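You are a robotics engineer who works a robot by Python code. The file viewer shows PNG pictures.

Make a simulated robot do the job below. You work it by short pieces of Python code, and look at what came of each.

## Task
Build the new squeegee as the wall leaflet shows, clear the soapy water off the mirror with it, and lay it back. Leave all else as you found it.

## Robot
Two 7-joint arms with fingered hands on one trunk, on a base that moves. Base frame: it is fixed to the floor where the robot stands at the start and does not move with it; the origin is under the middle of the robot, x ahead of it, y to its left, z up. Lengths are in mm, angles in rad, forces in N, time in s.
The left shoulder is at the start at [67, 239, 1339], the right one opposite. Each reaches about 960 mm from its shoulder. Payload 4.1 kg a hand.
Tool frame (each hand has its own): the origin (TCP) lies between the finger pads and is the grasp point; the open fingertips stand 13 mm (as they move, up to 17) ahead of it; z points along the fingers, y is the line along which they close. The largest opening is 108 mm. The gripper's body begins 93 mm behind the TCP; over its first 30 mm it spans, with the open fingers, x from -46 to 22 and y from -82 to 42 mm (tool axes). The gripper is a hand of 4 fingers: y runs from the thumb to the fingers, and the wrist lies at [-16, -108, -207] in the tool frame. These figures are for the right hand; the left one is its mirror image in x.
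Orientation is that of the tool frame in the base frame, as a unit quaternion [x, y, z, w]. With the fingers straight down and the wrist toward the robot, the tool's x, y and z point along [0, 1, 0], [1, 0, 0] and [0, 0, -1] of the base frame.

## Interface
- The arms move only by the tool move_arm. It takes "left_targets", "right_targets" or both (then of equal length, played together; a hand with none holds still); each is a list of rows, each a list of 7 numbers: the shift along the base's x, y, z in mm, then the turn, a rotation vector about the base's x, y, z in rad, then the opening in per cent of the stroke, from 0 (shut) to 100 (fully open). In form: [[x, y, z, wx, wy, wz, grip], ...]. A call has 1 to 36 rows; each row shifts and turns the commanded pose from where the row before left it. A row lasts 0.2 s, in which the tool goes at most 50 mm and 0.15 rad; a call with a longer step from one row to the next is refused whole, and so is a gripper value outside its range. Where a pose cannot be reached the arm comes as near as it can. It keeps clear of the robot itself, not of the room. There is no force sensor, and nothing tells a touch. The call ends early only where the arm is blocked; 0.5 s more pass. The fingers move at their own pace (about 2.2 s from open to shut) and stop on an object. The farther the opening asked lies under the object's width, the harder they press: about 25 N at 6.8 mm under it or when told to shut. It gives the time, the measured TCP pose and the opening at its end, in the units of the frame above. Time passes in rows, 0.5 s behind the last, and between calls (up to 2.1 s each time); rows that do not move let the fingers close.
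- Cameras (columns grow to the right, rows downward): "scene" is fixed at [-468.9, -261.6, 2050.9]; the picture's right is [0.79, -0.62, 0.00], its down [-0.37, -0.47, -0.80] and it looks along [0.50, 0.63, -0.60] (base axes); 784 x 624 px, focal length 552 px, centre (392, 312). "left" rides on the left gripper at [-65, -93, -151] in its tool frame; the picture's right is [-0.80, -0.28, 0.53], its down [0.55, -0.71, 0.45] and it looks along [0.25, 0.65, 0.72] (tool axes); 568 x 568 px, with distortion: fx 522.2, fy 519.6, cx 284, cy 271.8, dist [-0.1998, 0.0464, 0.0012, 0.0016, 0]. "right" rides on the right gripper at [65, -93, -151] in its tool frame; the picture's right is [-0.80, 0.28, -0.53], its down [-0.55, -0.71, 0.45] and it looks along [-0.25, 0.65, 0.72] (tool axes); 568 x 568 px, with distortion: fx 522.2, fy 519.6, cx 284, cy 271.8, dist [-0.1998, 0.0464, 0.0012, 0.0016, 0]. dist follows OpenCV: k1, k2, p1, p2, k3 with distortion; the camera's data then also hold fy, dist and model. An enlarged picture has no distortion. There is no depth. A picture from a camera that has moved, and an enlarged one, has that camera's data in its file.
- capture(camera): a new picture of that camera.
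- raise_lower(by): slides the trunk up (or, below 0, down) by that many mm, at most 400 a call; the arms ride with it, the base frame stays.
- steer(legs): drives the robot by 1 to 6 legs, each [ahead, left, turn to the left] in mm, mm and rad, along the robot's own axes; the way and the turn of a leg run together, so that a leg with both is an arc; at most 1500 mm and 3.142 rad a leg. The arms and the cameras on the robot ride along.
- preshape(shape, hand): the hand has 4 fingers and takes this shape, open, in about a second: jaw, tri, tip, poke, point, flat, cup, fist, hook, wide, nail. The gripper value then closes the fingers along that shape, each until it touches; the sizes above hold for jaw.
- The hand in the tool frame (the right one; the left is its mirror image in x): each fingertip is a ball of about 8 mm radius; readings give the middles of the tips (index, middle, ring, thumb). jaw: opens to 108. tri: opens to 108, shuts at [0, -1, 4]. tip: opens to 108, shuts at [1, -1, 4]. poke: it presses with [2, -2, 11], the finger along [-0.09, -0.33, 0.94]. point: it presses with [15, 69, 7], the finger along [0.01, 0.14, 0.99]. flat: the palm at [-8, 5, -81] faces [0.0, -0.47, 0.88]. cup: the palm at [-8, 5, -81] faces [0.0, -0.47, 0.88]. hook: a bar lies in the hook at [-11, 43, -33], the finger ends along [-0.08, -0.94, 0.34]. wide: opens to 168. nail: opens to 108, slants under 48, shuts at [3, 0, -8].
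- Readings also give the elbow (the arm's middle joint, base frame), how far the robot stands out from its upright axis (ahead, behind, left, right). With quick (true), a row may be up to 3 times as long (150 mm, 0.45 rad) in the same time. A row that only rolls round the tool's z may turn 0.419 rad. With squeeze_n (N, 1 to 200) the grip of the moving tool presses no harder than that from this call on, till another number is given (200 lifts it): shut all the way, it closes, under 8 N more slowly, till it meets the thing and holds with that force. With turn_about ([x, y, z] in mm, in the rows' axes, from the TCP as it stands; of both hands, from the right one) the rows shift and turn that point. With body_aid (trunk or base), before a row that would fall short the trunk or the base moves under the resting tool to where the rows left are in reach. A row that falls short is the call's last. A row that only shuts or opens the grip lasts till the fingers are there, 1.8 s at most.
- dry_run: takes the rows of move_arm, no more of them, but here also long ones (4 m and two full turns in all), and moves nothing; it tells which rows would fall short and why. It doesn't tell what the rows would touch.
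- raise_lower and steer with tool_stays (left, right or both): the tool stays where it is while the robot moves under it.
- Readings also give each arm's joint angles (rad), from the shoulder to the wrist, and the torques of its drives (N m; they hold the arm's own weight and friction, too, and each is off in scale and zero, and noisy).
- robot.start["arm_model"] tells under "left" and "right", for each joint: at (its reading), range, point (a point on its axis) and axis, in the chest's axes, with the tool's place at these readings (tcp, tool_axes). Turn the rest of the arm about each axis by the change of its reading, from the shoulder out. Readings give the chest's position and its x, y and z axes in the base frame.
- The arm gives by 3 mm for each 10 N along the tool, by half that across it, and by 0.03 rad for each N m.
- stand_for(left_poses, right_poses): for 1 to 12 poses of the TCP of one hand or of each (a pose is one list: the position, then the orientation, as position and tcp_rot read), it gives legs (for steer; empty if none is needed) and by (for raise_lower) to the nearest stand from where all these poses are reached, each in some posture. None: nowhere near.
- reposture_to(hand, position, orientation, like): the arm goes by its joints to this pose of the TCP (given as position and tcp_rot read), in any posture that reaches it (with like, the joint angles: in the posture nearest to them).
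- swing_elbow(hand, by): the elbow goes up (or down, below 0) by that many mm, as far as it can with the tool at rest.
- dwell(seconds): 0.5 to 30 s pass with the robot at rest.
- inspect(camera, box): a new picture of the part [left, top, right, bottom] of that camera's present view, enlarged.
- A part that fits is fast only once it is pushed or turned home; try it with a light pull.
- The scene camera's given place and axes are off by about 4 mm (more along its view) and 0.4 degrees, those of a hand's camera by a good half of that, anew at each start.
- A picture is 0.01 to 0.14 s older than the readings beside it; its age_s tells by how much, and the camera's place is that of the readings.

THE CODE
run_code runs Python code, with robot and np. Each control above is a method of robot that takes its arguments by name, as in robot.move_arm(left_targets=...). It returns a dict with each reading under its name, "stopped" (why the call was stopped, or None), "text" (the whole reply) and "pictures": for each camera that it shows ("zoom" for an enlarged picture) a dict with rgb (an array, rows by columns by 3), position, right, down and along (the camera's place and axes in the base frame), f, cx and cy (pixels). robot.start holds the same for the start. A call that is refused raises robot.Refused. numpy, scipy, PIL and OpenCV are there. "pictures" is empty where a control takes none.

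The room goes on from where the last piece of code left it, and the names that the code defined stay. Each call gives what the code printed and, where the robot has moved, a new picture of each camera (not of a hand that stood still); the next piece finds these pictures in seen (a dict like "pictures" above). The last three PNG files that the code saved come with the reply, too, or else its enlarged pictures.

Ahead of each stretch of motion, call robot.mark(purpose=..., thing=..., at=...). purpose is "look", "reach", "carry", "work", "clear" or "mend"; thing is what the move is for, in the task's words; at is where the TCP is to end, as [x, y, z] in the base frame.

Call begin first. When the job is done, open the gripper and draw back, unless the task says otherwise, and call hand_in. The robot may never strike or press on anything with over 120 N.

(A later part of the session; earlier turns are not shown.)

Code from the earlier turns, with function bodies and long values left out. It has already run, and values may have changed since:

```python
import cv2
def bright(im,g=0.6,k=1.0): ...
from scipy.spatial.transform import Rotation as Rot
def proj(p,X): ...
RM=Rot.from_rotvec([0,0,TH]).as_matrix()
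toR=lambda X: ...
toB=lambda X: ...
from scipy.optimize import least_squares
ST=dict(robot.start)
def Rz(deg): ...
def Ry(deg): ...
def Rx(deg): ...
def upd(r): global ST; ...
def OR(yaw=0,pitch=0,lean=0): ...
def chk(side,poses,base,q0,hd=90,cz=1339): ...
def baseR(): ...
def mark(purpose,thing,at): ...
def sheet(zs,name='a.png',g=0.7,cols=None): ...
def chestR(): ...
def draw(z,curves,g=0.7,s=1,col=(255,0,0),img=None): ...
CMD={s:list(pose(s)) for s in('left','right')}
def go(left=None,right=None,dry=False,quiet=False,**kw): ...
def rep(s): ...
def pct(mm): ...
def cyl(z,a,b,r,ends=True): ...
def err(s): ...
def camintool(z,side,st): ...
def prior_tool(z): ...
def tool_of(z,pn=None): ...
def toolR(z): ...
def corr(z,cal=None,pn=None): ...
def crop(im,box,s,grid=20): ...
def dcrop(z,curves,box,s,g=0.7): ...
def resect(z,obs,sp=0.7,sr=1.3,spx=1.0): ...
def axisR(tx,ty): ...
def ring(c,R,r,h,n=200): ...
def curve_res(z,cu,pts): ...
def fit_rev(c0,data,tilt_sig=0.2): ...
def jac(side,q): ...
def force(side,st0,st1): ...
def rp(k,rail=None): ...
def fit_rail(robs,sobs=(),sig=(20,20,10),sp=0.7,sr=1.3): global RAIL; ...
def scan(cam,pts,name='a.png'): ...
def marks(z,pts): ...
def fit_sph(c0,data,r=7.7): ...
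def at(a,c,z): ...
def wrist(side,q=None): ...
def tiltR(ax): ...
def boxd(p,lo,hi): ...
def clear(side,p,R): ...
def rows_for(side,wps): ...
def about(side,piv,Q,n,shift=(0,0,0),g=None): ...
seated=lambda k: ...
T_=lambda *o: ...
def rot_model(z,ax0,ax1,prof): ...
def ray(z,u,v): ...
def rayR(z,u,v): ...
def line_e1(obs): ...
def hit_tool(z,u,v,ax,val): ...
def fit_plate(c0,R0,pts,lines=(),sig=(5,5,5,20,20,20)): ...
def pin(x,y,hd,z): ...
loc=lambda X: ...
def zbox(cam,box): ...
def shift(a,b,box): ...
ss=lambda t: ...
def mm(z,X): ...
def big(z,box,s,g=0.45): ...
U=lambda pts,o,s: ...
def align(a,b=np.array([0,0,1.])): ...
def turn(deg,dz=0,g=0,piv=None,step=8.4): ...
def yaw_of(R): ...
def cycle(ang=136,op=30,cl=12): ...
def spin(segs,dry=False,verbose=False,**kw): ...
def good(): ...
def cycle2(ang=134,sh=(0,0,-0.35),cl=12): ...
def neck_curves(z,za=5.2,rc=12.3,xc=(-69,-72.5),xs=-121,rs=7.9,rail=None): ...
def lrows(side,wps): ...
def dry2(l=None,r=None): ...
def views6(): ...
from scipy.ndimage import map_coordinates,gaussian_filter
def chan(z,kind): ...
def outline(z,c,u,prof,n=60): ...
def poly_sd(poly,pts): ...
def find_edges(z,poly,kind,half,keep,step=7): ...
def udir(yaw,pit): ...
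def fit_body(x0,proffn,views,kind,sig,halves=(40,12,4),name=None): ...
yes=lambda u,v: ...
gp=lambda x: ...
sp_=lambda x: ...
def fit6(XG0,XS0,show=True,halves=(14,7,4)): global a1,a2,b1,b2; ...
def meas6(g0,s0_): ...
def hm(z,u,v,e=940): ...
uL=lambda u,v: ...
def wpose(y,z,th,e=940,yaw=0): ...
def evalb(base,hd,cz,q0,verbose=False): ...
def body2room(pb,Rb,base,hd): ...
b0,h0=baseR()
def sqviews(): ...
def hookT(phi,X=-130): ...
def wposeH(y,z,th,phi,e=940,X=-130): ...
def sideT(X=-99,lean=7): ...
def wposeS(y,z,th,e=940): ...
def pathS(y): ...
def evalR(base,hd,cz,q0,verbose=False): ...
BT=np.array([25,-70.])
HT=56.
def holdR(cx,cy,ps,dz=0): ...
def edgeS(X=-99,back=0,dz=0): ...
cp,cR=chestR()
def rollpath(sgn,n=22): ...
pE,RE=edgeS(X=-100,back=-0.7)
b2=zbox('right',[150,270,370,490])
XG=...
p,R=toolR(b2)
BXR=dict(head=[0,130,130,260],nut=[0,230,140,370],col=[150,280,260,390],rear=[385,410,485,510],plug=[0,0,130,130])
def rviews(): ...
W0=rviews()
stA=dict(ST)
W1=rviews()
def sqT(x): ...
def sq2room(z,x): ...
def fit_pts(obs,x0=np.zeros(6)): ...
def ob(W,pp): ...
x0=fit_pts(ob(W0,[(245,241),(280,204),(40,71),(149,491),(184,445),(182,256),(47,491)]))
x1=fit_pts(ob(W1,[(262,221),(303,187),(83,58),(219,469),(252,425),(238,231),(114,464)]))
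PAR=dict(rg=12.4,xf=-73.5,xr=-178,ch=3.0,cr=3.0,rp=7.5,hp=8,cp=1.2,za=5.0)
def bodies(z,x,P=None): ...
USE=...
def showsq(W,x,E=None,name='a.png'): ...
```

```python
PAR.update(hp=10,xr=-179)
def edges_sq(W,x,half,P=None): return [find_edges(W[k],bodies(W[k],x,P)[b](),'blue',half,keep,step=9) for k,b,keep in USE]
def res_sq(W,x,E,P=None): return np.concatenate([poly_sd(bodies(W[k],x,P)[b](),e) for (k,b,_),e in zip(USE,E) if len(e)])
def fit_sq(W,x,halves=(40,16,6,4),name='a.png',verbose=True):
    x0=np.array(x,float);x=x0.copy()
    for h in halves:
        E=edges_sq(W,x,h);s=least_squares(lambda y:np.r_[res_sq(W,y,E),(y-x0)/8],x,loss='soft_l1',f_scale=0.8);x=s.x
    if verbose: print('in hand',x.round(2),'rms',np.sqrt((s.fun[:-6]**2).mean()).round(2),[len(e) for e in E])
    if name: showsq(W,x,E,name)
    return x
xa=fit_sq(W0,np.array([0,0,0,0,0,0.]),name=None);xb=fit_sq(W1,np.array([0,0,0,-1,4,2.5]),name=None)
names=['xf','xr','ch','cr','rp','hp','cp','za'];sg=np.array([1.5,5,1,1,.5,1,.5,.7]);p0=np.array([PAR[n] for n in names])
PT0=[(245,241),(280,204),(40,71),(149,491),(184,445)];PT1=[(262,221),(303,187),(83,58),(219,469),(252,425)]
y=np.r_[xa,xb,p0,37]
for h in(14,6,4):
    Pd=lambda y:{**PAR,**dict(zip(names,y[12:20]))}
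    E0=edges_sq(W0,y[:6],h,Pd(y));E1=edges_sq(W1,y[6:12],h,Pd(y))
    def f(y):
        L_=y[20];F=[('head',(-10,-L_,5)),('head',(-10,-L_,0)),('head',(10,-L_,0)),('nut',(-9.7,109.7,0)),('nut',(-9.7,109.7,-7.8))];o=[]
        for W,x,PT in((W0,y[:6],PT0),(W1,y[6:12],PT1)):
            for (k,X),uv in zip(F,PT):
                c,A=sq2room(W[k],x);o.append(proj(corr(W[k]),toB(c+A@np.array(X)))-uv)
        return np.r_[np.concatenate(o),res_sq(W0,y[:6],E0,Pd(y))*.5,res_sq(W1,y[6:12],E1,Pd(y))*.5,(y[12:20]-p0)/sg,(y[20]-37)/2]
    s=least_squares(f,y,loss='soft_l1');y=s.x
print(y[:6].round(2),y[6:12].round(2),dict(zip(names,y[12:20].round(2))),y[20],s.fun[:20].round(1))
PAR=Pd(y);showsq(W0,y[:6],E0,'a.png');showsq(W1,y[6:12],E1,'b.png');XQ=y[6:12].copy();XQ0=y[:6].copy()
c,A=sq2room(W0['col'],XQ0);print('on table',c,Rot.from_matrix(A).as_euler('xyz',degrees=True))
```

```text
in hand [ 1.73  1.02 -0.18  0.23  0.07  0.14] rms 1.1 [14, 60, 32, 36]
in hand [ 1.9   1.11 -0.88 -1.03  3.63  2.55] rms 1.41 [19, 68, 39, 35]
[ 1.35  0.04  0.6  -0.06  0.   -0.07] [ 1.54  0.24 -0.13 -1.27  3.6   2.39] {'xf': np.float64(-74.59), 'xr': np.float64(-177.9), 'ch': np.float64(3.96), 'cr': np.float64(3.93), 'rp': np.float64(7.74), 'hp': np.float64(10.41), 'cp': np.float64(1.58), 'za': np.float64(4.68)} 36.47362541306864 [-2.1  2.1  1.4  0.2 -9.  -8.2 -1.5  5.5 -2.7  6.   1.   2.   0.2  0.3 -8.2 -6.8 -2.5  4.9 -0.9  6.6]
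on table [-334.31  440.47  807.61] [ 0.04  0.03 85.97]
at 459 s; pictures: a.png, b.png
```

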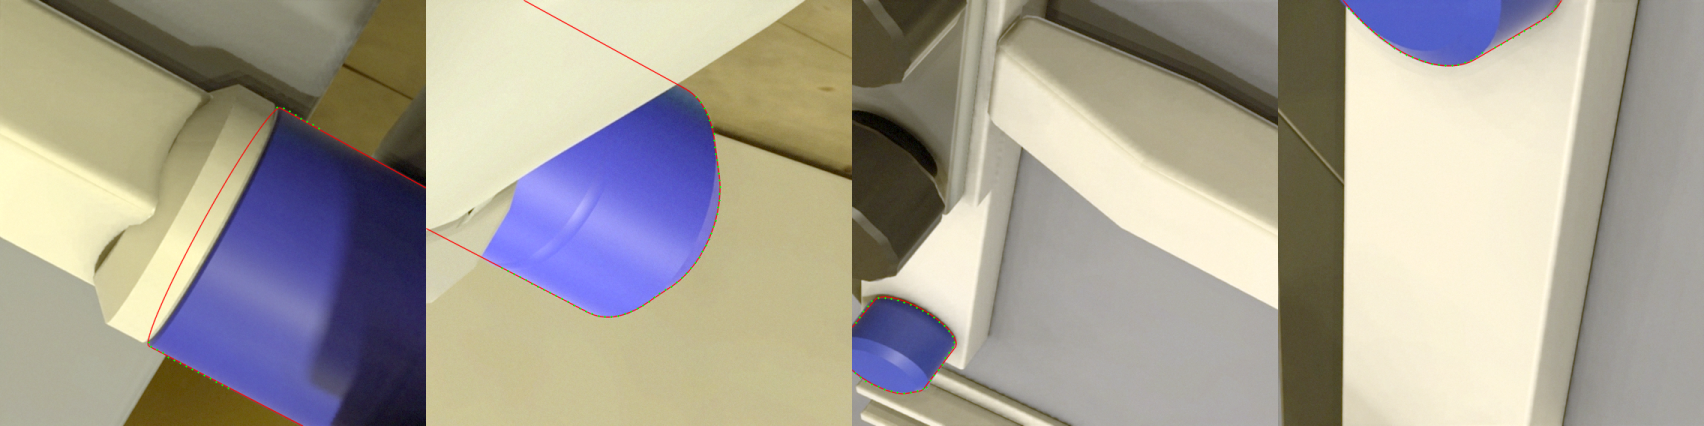

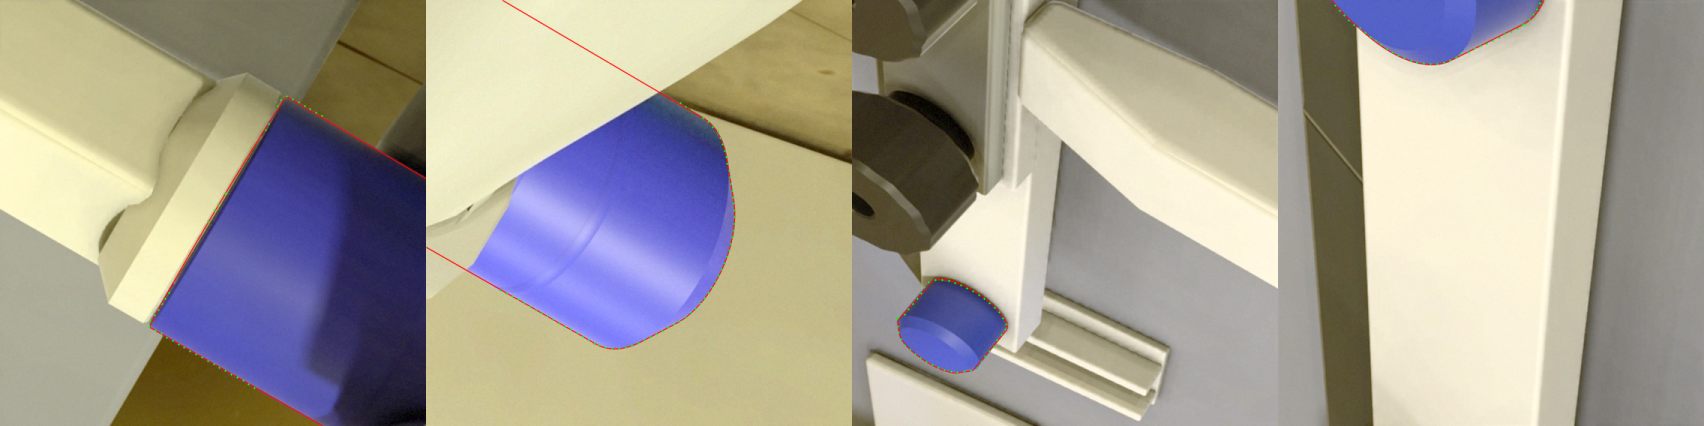

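```python
LIPL=np.array([22,0,-7.])
def qpose(lip,psi,pit,x=None,roll=0):
    """hand pose that puts the lip's middle at lip, the squeegee heading psi and pitched up by pit"""
    o,A=sqT(XQ if x is None else x);Rq=Rz(psi)@Ry(-pit)@Rx(roll);R=Rq@A.T
    return np.array(lip,float)-R@(o+A@LIPL),R
def qnow(z,x):
    c,A=sq2room(z,x);e=Rot.from_matrix(A).as_euler('xyz',degrees=True);return c+A@LIPL,e[2],-e[1],e[0]
lip0,ps0,pt0,ro0=qnow(W1['col'],XQ);print(lip0,ps0,pt0,ro0)
key=[(lip0,ps0,pt0,ro0),(lip0+[45,0,40],ps0,2,0),((-215,480,1080),86,22,0),((-140,490,1310),82,44,0)];ns=[3,6,7]
Rw=[]
for (a,b,n) in zip(key[:-1],key[1:],ns):
    for i in range(1,n+1):
        f=i/n;v=[np.array(x,float)*(1-f)+np.array(y,float)*f for x,y in zip(a,b)]
        Rw.append((*qpose(v[0],v[1],v[2],roll=v[3]),None,1))
pLr,RLr=body2room((500,200,1020),OR(-55,78,0),b0,h0)
p2,R2=body2room((500,200,1020),OR(-55,78,0),BT,HT);c=p2+R2@[-65,-93,-151];A=R2@np.array([[-.8,-.28,.53],[.55,-.71,.45],[.25,.65,.72]]).T
print(p2.round(),[np.round((lambda d:(284+522*d[0]/d[2],272+520*d[1]/d[2]))(A.T@(np.array(X)-c))).tolist() for X in[(940,469,1632),(940,157,1632),(940,157,1190),(940,469,1190)]])
L=[((-492,422,975),OR(-20,8,0),pct(30),7),(pLr,RLr,pct(30),10)]
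o=go(left=L,right=Rw,dry=True)
chk('right',{str(i):Rw[i][:2] for i in(2,8,15)},cp[:2],ST['right_joint angles'],hd=89)
```

```text
[-336.23  461.52  817.18] 88.34887123376849 -3.5461011865712084 -1.3363793149873533
[ 139.  456. 1020.] [[346.0, 177.0], [471.0, 86.0], [621.0, 250.0], [454.0, 348.0]]
17 rows; every row is in reach
left fingertips at the last pose, as now bent (base frame): [[-525.0, 327.0, 1079.0], [-537.0, 342.0, 1079.0], [-552.0, 353.0, 1080.0], [-554.0, 320.0, 959.0]]
right fingertips at the last pose, as now bent (base frame): [[-210.0, 387.0, 1227.0], [-213.0, 373.0, 1214.0], [-212.0, 361.0, 1201.0], [-210.0, 354.0, 1244.0]]
2          [ 0.61  0.82 -1.59  1.72 -0.79 -0.01 -1.76] err 0.0 marg 0.79 elb [ 190.  174. 1118.] wr [-90. 271. 963.] a6 [-0.53  0.21  0.82]
8          [ 0.78  1.19 -1.6   2.14 -0.84 -0.22 -1.82] err 0.0 marg 0.37 elb [ 270.  164. 1246.] wr [ -23.  257. 1117.] a6 [-0.52  0.01  0.86]
15         [ 0.84  1.55 -1.31  2.33 -0.91 -0.2  -1.77] err 0.0 marg 0.19 elb [ 313.   95. 1360.] wr [  36.  255. 1266.] a6 [-0.58 -0.31  0.75]
at 459 s; pictures: scene
```

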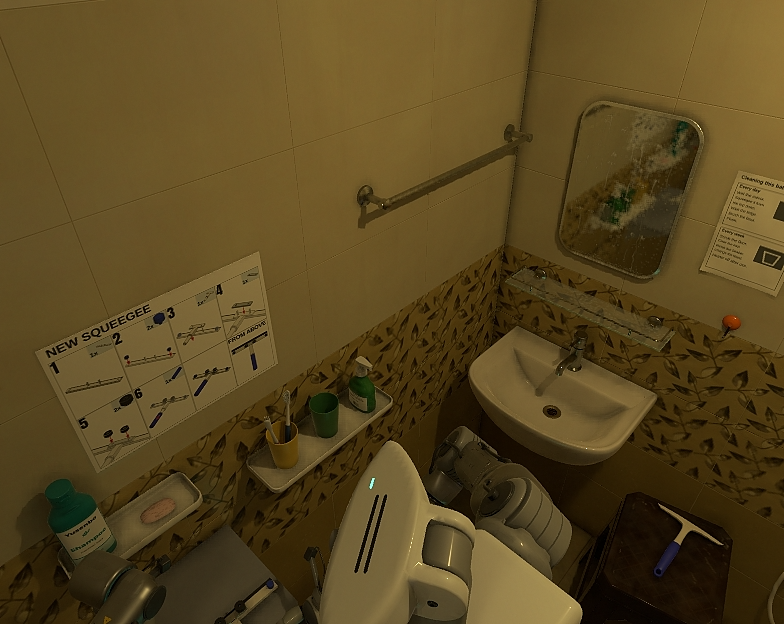

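```python
pLr,RLr=body2room((495,140,1040),OR(-58,74,0),b0,h0)
p2,R2=body2room((495,140,1040),OR(-58,74,0),BT,HT);c=p2+R2@[-65,-93,-151];A=R2@np.array([[-.8,-.28,.53],[.55,-.71,.45],[.25,.65,.72]]).T
print(p2.round(),(p2+R2@[16,-108,-207]).round(),[np.round((lambda d:(284+522*d[0]/d[2],272+520*d[1]/d[2]))(A.T@(np.array(X)-c))).tolist() for X in[(940,469,1632),(940,157,1632),(940,157,1190),(940,469,1190)]])
L=[((-485,420,980),OR(-20,8,0),pct(30),7),(pLr,RLr,pct(30),10)]
o=go(left=L,right=Rw,dry=True)
if 'every row' in o['text']:
    mark('carry','squeegee to the mirror',Rw[-1][0])
    r=go(left=L,right=Rw);print(ST['stands out'],ST['right_fingertips'])
    W2=rviews();XQ=fit_sq(W2,XQ)
```

```text
[ 186.  419. 1040.] [-42. 443. 993.] [[293.0, 169.0], [421.0, 78.0], [563.0, 253.0], [399.0, 349.0]]
17 rows; every row is in reach
left fingertips at the last pose, as now bent (base frame): [[-462.0, 332.0, 1097.0], [-473.0, 348.0, 1098.0], [-487.0, 359.0, 1099.0], [-498.0, 322.0, 980.0]]
right fingertips at the last pose, as now bent (base frame): [[-210.0, 387.0, 1227.0], [-213.0, 373.0, 1214.0], [-212.0, 361.0, 1201.0], [-210.0, 354.0, 1244.0]]
left t 463.3 tcp [-429.58  394.02 1040.3 ] err [-2.1  -0.93  0.3 ] rot err mrad [-9.46 -6.76  3.33] gap 30.0 
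   q [-0.09  0.63 -0.49  1.83 -0.24  0.69  0.82] tau [ 7.18  8.22  6.7   8.15 -0.17  1.08  0.25] elbow [-748.  -27. 1021.]
right t 463.3 tcp [-151.51  393.42 1233.4 ] err [-1.04  0.43  0.98] rot err mrad [ 2.66 -1.64  2.58] gap 20.7 
   q [ 0.85  1.55 -1.31  2.32 -0.96 -0.19 -1.72] tau [13.12 12.36  8.41  2.83  0.15 -1.13 -0.11] elbow [ 310.   92. 1364.]
["left joints allow a turn about the tool's z of: [4.189, -3.316]", "right joints allow a turn about the tool's z of: [5.061, -3.316]"]
[537.0, 289.0, 537.0, 681.0] [[7.7, 18.6, 3.8], [-10.1, 16.9, 3.9], [-27.5, 15.9, 0.6], [0.3, -18.7, 3.3]]
in hand [ 1.28  0.41  0.11 -2.18  4.15  2.54] rms 0.97 [62, 69, 45, 38]
at 463 s; pictures: scene, right, left, a.png
```

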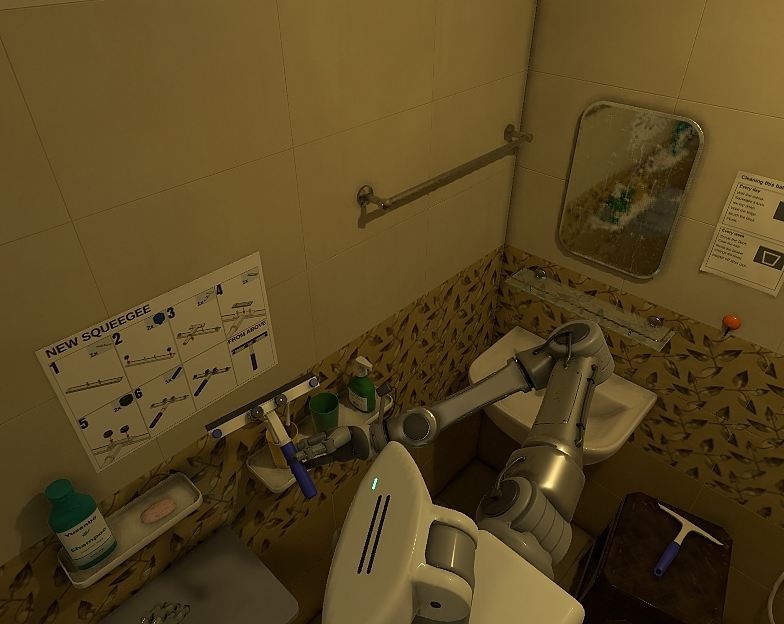

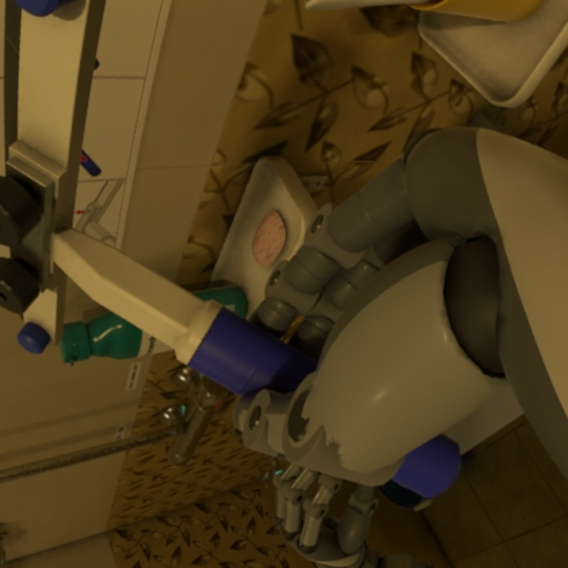

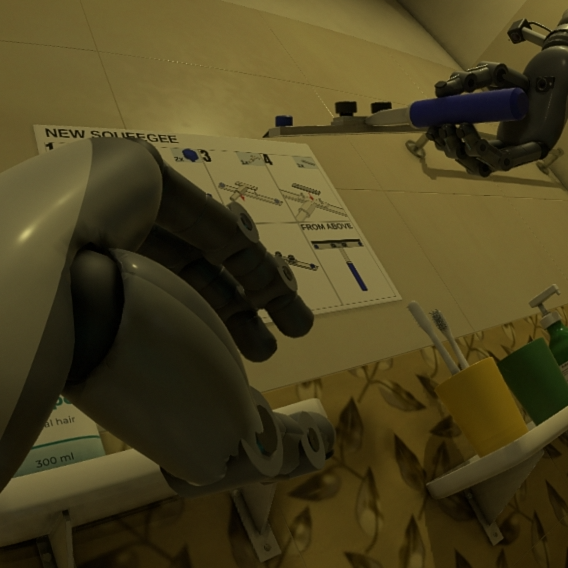

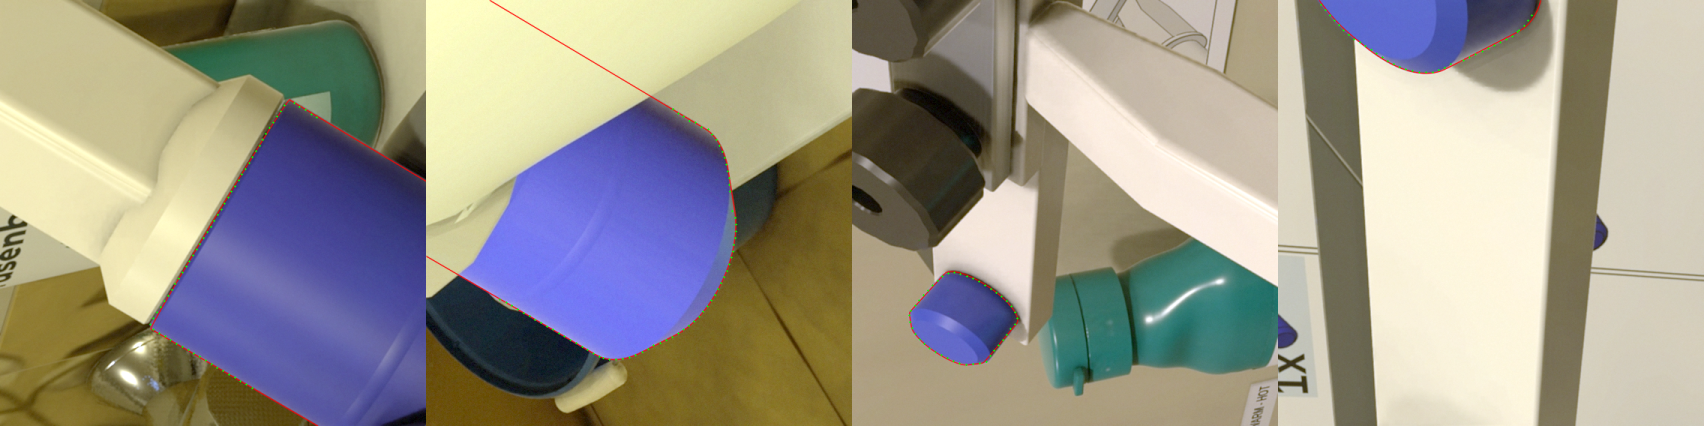

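```python
def leg(target,hd):
    b,h=baseR();d=Rz(-h)[:2,:2]@(np.array(target,float)-b);D=np.radians(hd-h)
    V=np.array([[np.sin(D),-(1-np.cos(D))],[1-np.cos(D),np.sin(D)]])/D
    a=np.linalg.solve(V,d);return [float(a[0]),float(a[1]),float(D)]
lg=leg(BT,HT);print(lg)
b0,h0=baseR()
relR={s:(Rz(-h0)@(CMD[s][0]-np.r_[b0,0]),Rz(-h0)@CMD[s][1]) for s in('left','right')}
mark('carry','squeegee to the mirror',np.r_[BT,0]+Rz(HT)@relR['right'][0])
r=upd(robot.steer(legs=[lg]));print(r['text'][:200]);b1,h1=baseR();print(b1,h1,chestR()[0])
for s in('left','right'):
    CMD[s]=[np.r_[b1,0]+Rz(h1)@relR[s][0],Rz(h1)@relR[s][1]];rep(s)
W2=rviews();XQ=fit_sq(W2,XQ,name=None)
zm1=zbox('scene',[520,90,750,290]);zlm=zbox('left',[270,60,568,358]);sheet([zm1,zlm],'a.png',g=0.6)
```

```text
[129.13278307937844, -300.5523729154786, -0.5762626324636574]
clock: 466.2
left_position: [124.8, 440.6, 1039.9]
left_tcp_rot: [0.528, 0.599, 0.447, 0.403]
left_finger_gap: 30.0
left_shape: jaw
left_fingertips: [[-9.1, 22.8, 2.8], [9.5, 22.3, 3.5], [27.0, 24.1, 
[ 30.21 -69.13] 55.90045617270454 [  32.81  -67.29 1339.1 ]
left t 466.2 tcp [ 188.55  417.31 1039.9 ] err [-3.24 -1.94 -0.1 ] rot err mrad [-10.77   0.15   6.01] gap 30.0 
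   q [-0.09  0.63 -0.49  1.83 -0.24  0.69  0.82] tau [ 6.67  7.6   6.77  8.5  -0.35  1.19  0.19] elbow [-311.  240. 1019.]
right t 466.2 tcp [ 420.72  265.23 1231.7 ] err [-2.01 -1.05 -0.72] rot err mrad [ 1.22 -2.64  5.13] gap 20.7 
   q [ 0.85  1.55 -1.31  2.32 -0.96 -0.19 -1.72] tau [13.75 12.33  8.22  2.9   0.18 -1.19 -0.14] elbow [ 645. -237. 1363.]
in hand [ 1.42  0.43  0.05 -1.97  4.32  2.86] rms 0.94 [64, 71, 45, 38]
at 467 s; pictures: scene, right, left, a.png
```

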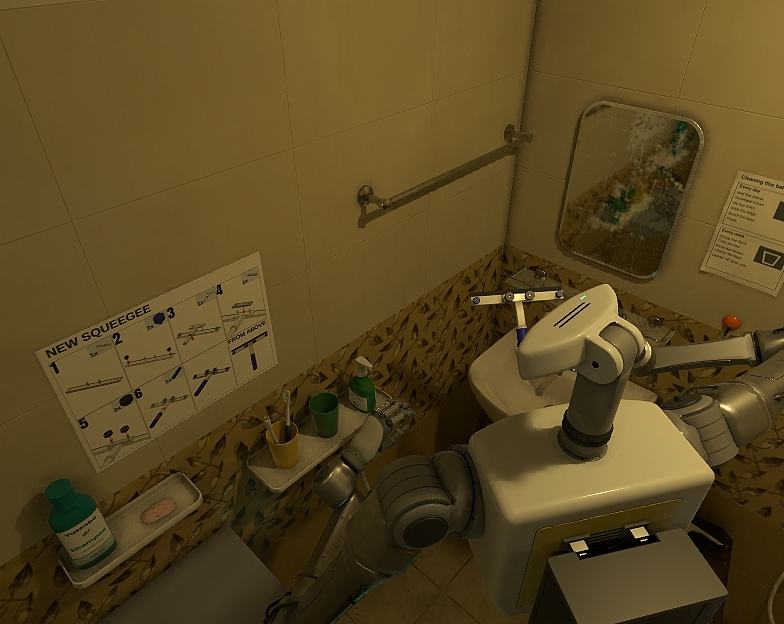

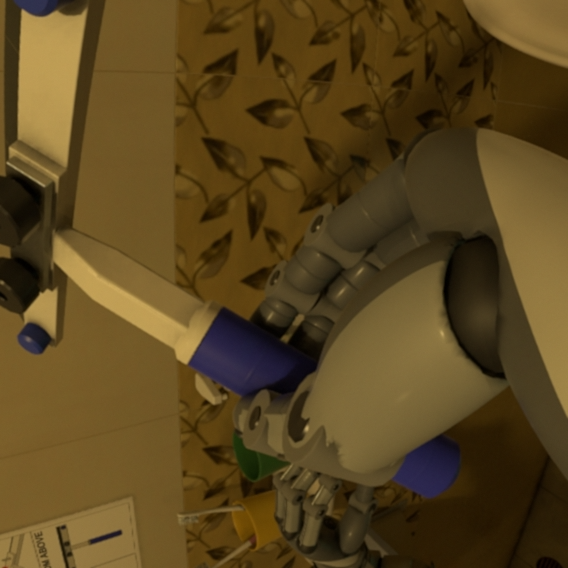

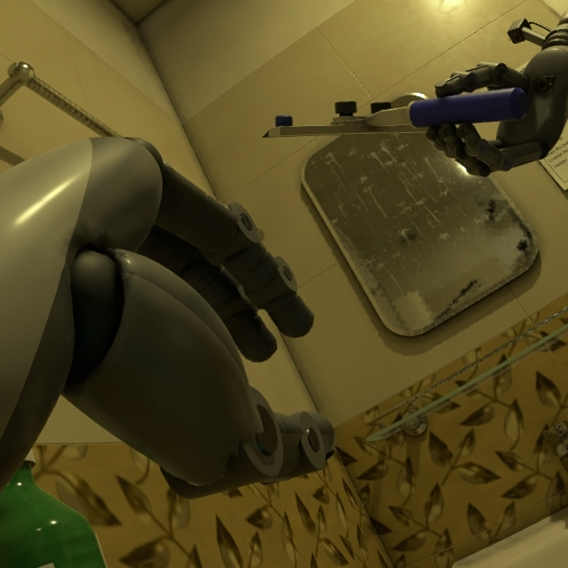

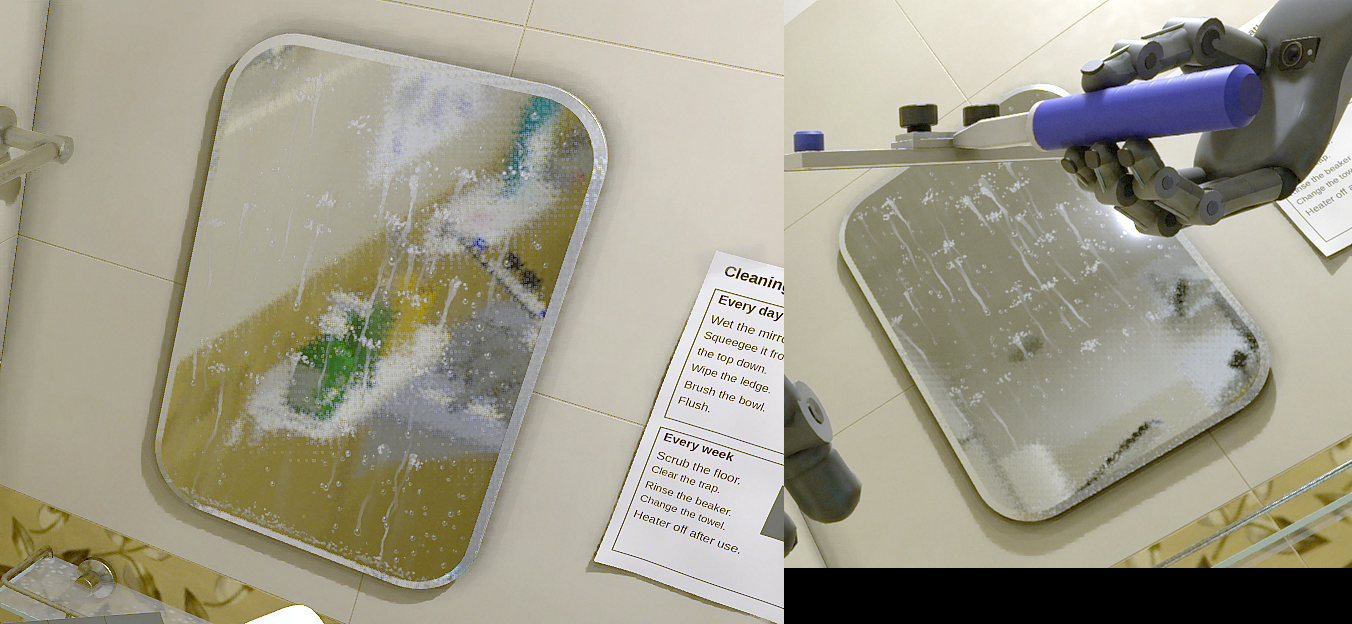

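```python
def mviews():
    s=[zbox('scene',b) for b in([560,92,720,219],[545,165,705,292])]
    l=[zbox('left',b) for b in([290,70,460,240],[380,120,550,290],[330,180,500,350])]
    return s,l
Y0,Y1,Z0,Z1,SC=490,135,1650,1165,1.6
def rect(zs,e=940,g=0.6,SC=SC):
    yy,zz_=np.meshgrid(np.arange(Y0,Y1,-1/SC),np.arange(Z0,Z1,-1/SC));ee=e(yy,zz_) if callable(e) else np.full_like(yy,e)
    P=np.stack([ee,yy,zz_],-1).reshape(-1,3);out=np.zeros(yy.shape+(3,));wt=np.zeros(yy.shape)
    for z in zs:
        uv=proj(corr(z),P@RM.T).reshape(yy.shape+(2,)).astype(np.float32);Hh,Ww=z['rgb'].shape[:2]
        w=np.clip(np.minimum(np.minimum(uv[...,0],Ww-1-uv[...,0]),np.minimum(uv[...,1],Hh-1-uv[...,1])),0,60)**2
        out+=cv2.remap(z['rgb'],uv[...,0],uv[...,1],cv2.INTER_LINEAR)*w[...,None];wt+=w
    im=(out/np.maximum(wt,1e-6)[...,None]).astype(np.uint8)
    return bright(im,g)
print(np.allclose(toB([1,2,3.]),RM@[1,2,3.]))
MS0,ML0=mviews()
sheet([rect(MS0),rect(ML0)],'a.png')
```

```text
True
at 467 s; pictures: a.png
```

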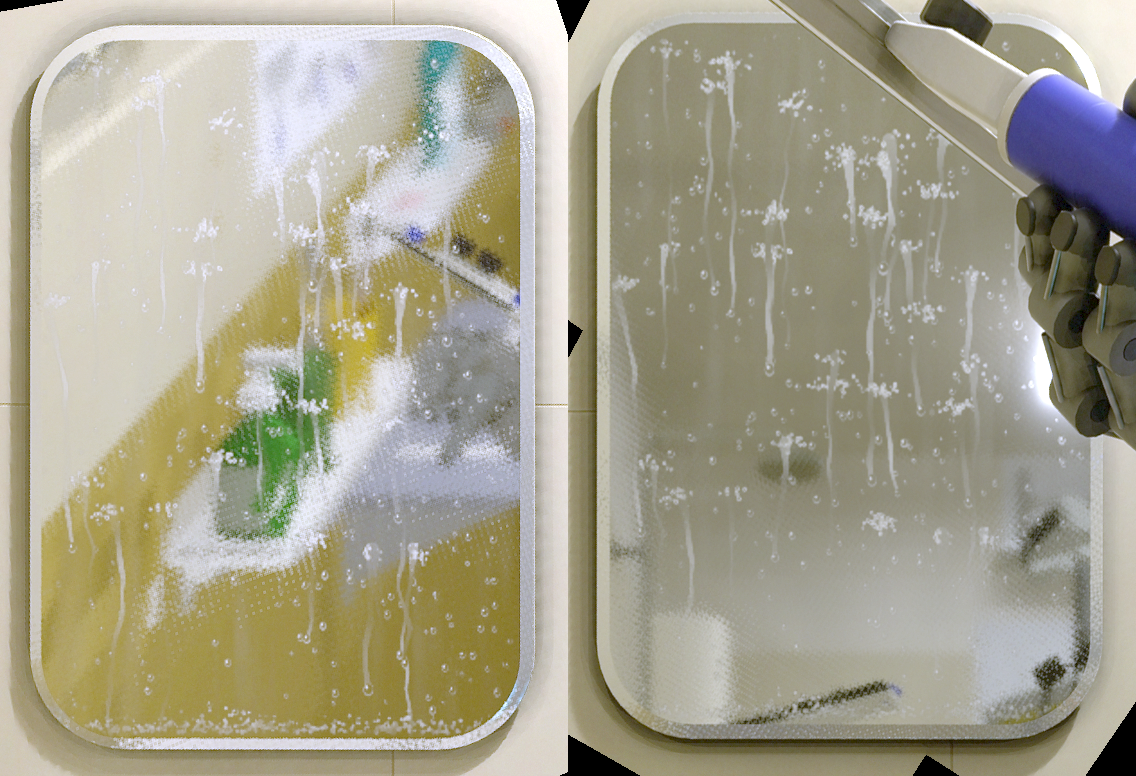

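```python
def px2P(u,v,e=940): return np.array([e,Y0-u/SC,Z0-v/SC])
A_=rect(MS0).astype(np.float32).mean(2);B_=rect(ML0).astype(np.float32).mean(2)
hp=lambda I:np.clip(gaussian_filter(I,1)-gaussian_filter(I,5),-8,20).astype(np.float32)
A_,B_=hp(A_),hp(B_);cs=toR(corr(MS0[0])['position']);cl_=toR(corr(ML0[0])['position']);PP=[]
for (u,v) in[(152,82),(225,122),(205,232),(205,268),(200,382),(100,268),(105,512),(165,508),(400,292),(350,330),(335,263),(310,405),(60,300),(215,458)]:
    T=A_[v-20:v+20,u-20:u+20];S=B_[v-50:v+15,u-35:u+35];m=cv2.matchTemplate(S,T,cv2.TM_CCOEFF_NORMED);_,mx,_,(x,y)=cv2.minMaxLoc(m)
    u2,v2=u-35+x+20,v-50+y+20;d1=px2P(u,v)-cs;d2=px2P(u2,v2)-cl_
    t=np.linalg.lstsq(np.c_[d1,-d2],cl_-cs,rcond=None)[0];P1=cs+t[0]*d1;P2=cl_+t[1]*d2;PP.append((P1+P2)/2)
    print((u,v),round(mx,2),((P1+P2)/2).round(1),(P1-P2).round(1))
sheet([rect(MS0,929),rect(ML0,929)],'a.png')
```

```text
(152, 82) 0.67 [ 929.5  392.1 1602.4] [ 0.7 -2.4 -0.9]
(225, 122) 0.91 [ 929.5  346.9 1577.6] [ 0.6 -2.6 -1. ]
(205, 232) 0.88 [ 929.8  359.3 1509.2] [ 0.6 -2.5 -1. ]
(205, 268) 0.89 [ 929.7  359.3 1486.9] [ 0.6 -2.5 -1. ]
(200, 382) 0.92 [ 929.5  362.4 1416.3] [ 0.5 -2.6 -1.1]
(100, 268) 0.85 [ 929.8  424.7 1486.9] [ 0.8 -2.7 -1. ]
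(105, 512) 0.96 [ 929.8  421.6 1335.5] [ 0.6 -2.8 -1.1]
(165, 508) 0.86 [ 929.9  384.5 1338. ] [ 0.6 -2.9 -1.2]
(400, 292) 0.94 [ 929.8  238.2 1472.1] [ 0.3 -2.4 -1.1]
(350, 330) 0.94 [ 929.8  269.5 1448.6] [ 0.4 -2.9 -1.3]
(335, 263) 0.84 [ 930.   278.8 1490.1] [ 0.4 -2.8 -1.2]
(310, 405) 0.9 [ 930.2  294.3 1401.8] [ 0.3 -2.6 -1.2]
(60, 300) 0.68 [ 929.6  449.4 1467.1] [ 0.8 -2.7 -1. ]
(215, 458) 0.87 [ 929.9  353.2 1369. ] [ 0.4 -2.5 -1.1]
at 467 s; pictures: a.png
```

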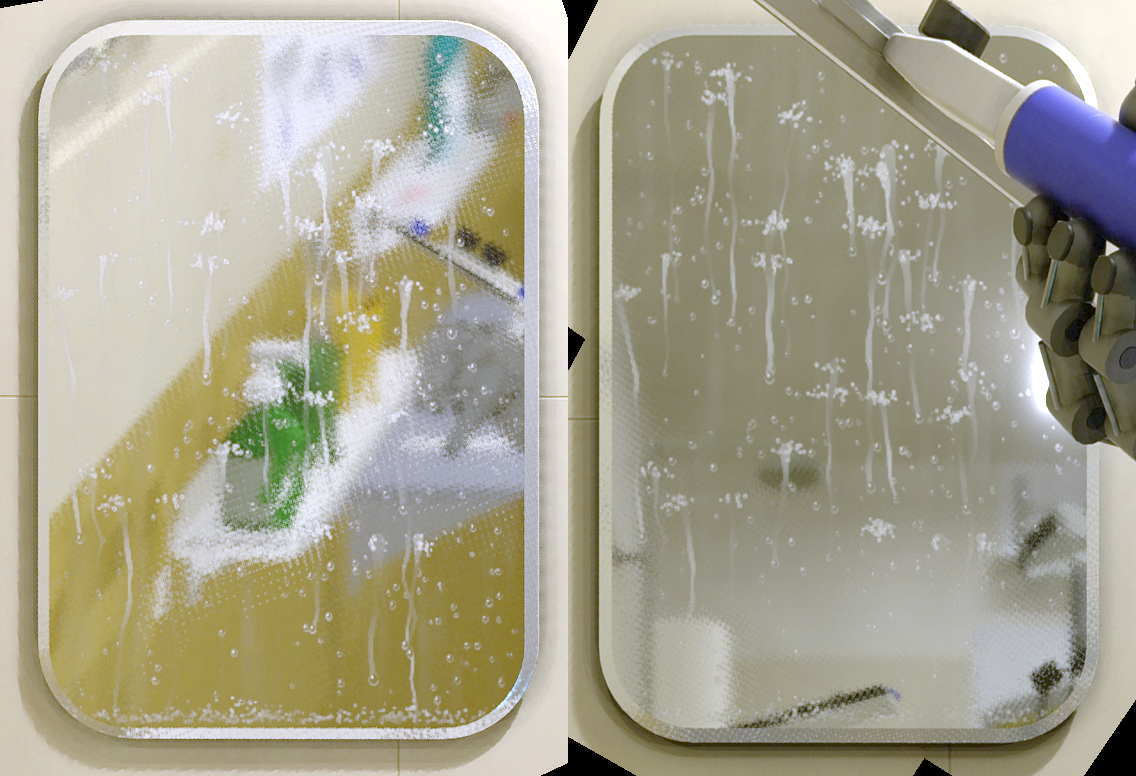

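```python
EG=929.7
def qpath(key,ns,x=None):
    out=[]
    for (a,b,n) in zip(key[:-1],key[1:],ns):
        for i in range(1,n+1):
            f=i/n;v=[np.array(p,float)*(1-f)+np.array(q,float)*f for p,q in zip(a,b)]
            out.append((*qpose(v[0],v[1],v[2],x=x,roll=v[3]),None,1))
    return out
def qcmd(x=None):
    p,R=CMD['right'];o,A=sqT(XQ if x is None else x);e=Rot.from_matrix(R@A).as_euler('xyz',degrees=True);return p+R@(o+A@LIPL),e[2],-e[1],e[0]
k0=qcmd();print(k0)
Rw=qpath([k0,((860,358,1600),4,46,0),((EG-25,358,1624),0,46,0)],[12,3])
o=go(right=Rw,dry=True)
chk('right',{str(i):Rw[i][:2] for i in(2,5,8,11,14)},chestR()[0][:2],ST['right_joint angles'],hd=55.9)
if 'every row' in o['text']:
    mark('carry','squeegee to the mirror',Rw[-1][0])
    r=go(right=Rw)
    W2=rviews();XQ=fit_sq(W2,XQ,name=None);print(qnow(W2['col'],XQ))
```

```text
(array([ 484.24,  343.02, 1308.81]), np.float64(49.49529570755063), np.float64(43.26981853978354), np.float64(-1.1196560507903395))
15 rows; every row is in reach
right fingertips at the last pose, as now bent (base frame): [[765.0, 476.0, 1539.0], [753.0, 477.0, 1526.0], [741.0, 474.0, 1513.0], [733.0, 470.0, 1555.0]]
2          [ 1.14  1.67 -1.48  2.3  -0.61 -0.24 -1.84] err 0.0 marg 0.22 elb [ 635. -254. 1421.] wr [ 540.   55. 1335.] a6 [-0.58  0.19  0.79]
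5          [ 1.49  1.72 -1.68  2.26 -0.11 -0.31 -2.16] err 0.0 marg 0.26 elb [ 625. -258. 1458.] wr [ 579.   72. 1405.] a6 [-0.26  0.3   0.92]
8          [ 1.77  1.69 -1.8   2.13  0.36 -0.42 -2.47] err 0.0 marg 0.38 elb [ 622. -240. 1485.] wr [ 621.   99. 1474.] a6 [0.09 0.26 0.96]
11         [ 1.95  1.58 -1.85  1.9   0.68 -0.52 -2.67] err 0.0 marg 0.33 elb [ 622. -201. 1514.] wr [ 669.  136. 1544.] a6 [0.3  0.13 0.95]
14         [ 1.99  1.52 -1.88  1.76  0.79 -0.53 -2.75] err 0.0 marg 0.25 elb [ 621. -180. 1525.] wr [ 699.  150. 1568.] a6 [0.37 0.06 0.93]
right t 470.1 tcp [ 807.57  354.53 1542.7 ] err [-2.61 -0.17 -0.27] rot err mrad [-2.47 -2.85 11.55] gap 18.9 
   q [ 2.08  1.53 -1.99  1.77  0.76 -0.49 -2.71] tau [18.5  -1.45 11.02 -4.35 -1.4   0.32 -0.07] elbow [ 614. -185. 1534.]
["right joints allow a turn about the tool's z of: [0.349, -3.665]"]
in hand [ 1.62  0.59  1.37 -3.12  3.    3.39] rms 0.89 [62, 70, 45, 5]
(array([ 899.64,  360.47, 1626.06]), np.float64(1.2842075702609506), np.float64(47.41807766824449), np.float64(-1.7882596625150107))
at 471 s; pictures: scene, right, 1170_zoom.png, 1171_zoom.png, 1172_zoom.png
```

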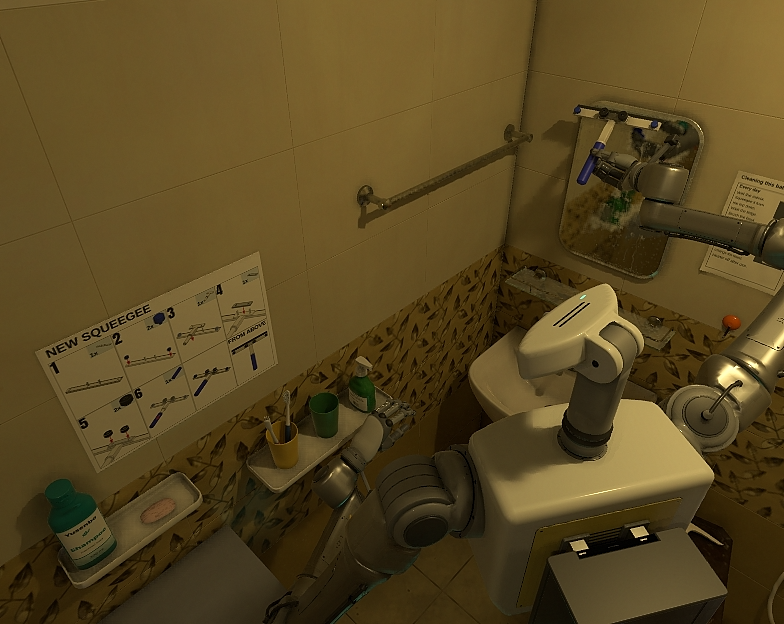

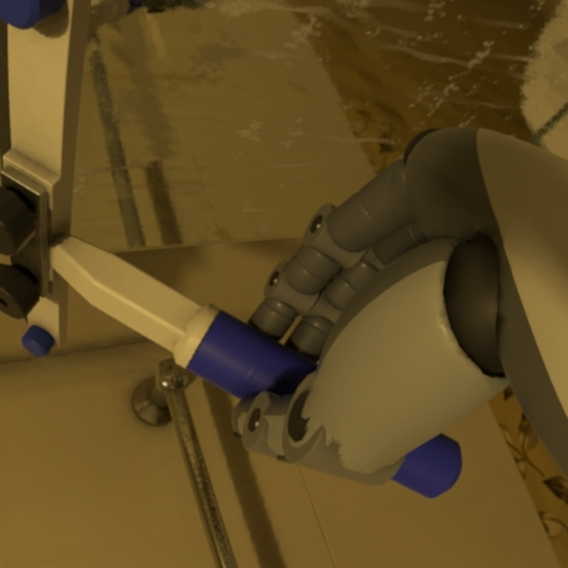

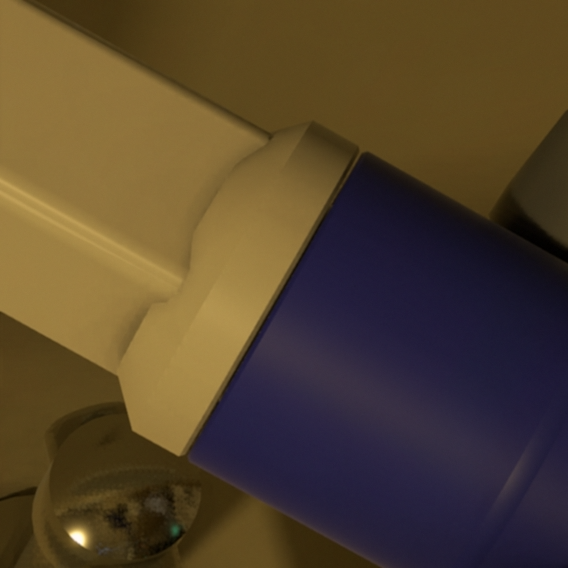

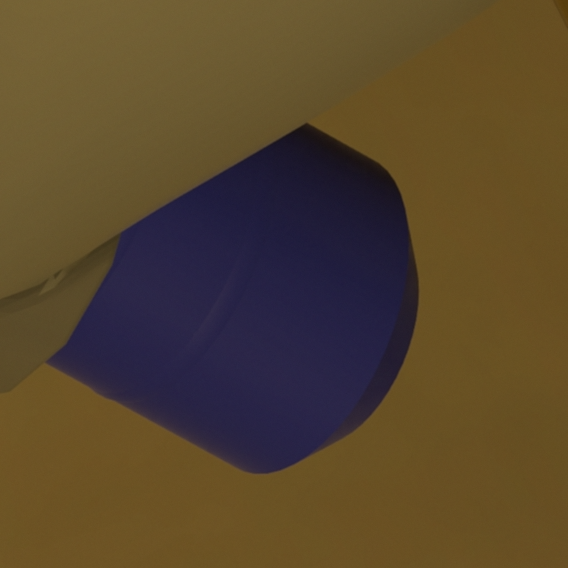

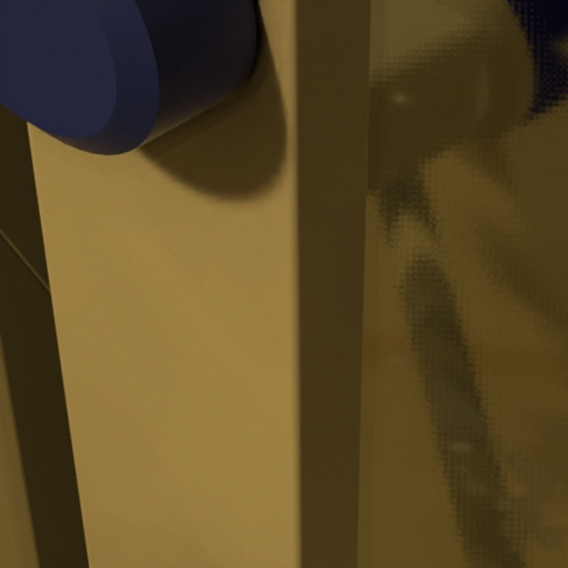

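```python
XQ=fit_sq(W2,XQ,halves=(90,40,16,6,4),name='a.png');print(qnow(W2['col'],XQ),ST['right_fingertips'])
zs=zbox('scene',[560,85,690,188]);zl=zbox('left',[280,80,440,240])
c,A=sq2room(W2['col'],XQ);ends=[c+A@[22,y,-7] for y in(110,-110)];print(np.round(ends,1))
mir=lambda P:np.array([2*EG-P[0],P[1],P[2]])
cu=[np.array(ends),np.array([mir(e) for e in ends])]
sheet([draw(zs,cu,g=0.6),draw(zl,cu,g=0.6)],'b.png')
def stroke_keys(y,e=EG): return [((e,y,z),0,90-th,0) for z,th in[(1630,44),(1300,46),(1250,50),(1220,57),(1190,67)]]
Rw=qpath([qcmd()]+stroke_keys(358),[2,8,2,1,1])
go(right=Rw,dry=True)
chk('right',{str(i):Rw[i][:2] for i in range(1,14,2)},chestR()[0][:2],ST['right_joint angles'],hd=55.9)
```

```text
in hand [ 1.59  0.65  1.69 -3.58  2.7   3.39] rms 0.94 [40, 70, 45, 20]
(array([ 898.98,  360.38, 1626.7 ]), np.float64(1.2643579034727674), np.float64(47.69538048556935), np.float64(-2.236345832455299)) [[8.3, 16.3, 4.3], [-8.7, 15.6, 3.2], [-26.6, 15.9, 0.8], [-1.6, -19.6, 3.7]]
[[ 899.7  470.3 1623.8]
 [ 898.2  250.4 1629.6]]
15 rows; every row is in reach
right fingertips at the last pose, as now bent (base frame): [[762.0, 475.0, 1140.0], [746.0, 476.0, 1133.0], [730.0, 472.0, 1127.0], [739.0, 470.0, 1168.0]]
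1          [ 2.06  1.49 -2.01  1.67  0.84 -0.4  -2.75] err 0.0 marg 0.25 elb [ 618. -174. 1535.] wr [ 729.  148. 1570.] a6 [0.39 0.04 0.92]
3          [ 1.77  1.52 -1.84  1.72  0.48 -0.39 -2.48] err 0.0 marg 0.52 elb [ 636. -180. 1490.] wr [ 728.  148. 1490.] a6 [0.18 0.19 0.96]
5          [ 1.47  1.51 -1.66  1.71  0.16 -0.39 -2.24] err 0.0 marg 0.76 elb [ 650. -180. 1442.] wr [ 728.  148. 1409.] a6 [-0.01  0.31  0.95]
7          [ 1.2   1.45 -1.49  1.66 -0.12 -0.39 -2.06] err 0.0 marg 0.85 elb [ 659. -177. 1389.] wr [ 727.  148. 1328.] a6 [-0.16  0.39  0.91]
9          [ 0.96  1.35 -1.33  1.57 -0.35 -0.38 -1.93] err 0.0 marg 0.95 elb [ 661. -171. 1330.] wr [ 727.  148. 1248.] a6 [-0.26  0.44  0.86]
11         [ 0.88  1.31 -1.29  1.54 -0.4  -0.36 -1.87] err 0.0 marg 0.98 elb [ 659. -169. 1303.] wr [ 724.  148. 1212.] a6 [-0.25  0.46  0.85]
13         [ 0.94  1.33 -1.39  1.59 -0.17 -0.28 -1.79] err 0.0 marg 0.92 elb [ 661. -167. 1317.] wr [ 722.  148. 1214.] a6 [-0.06  0.49  0.87]
at 472 s; pictures: scene, a.png, b.png
```

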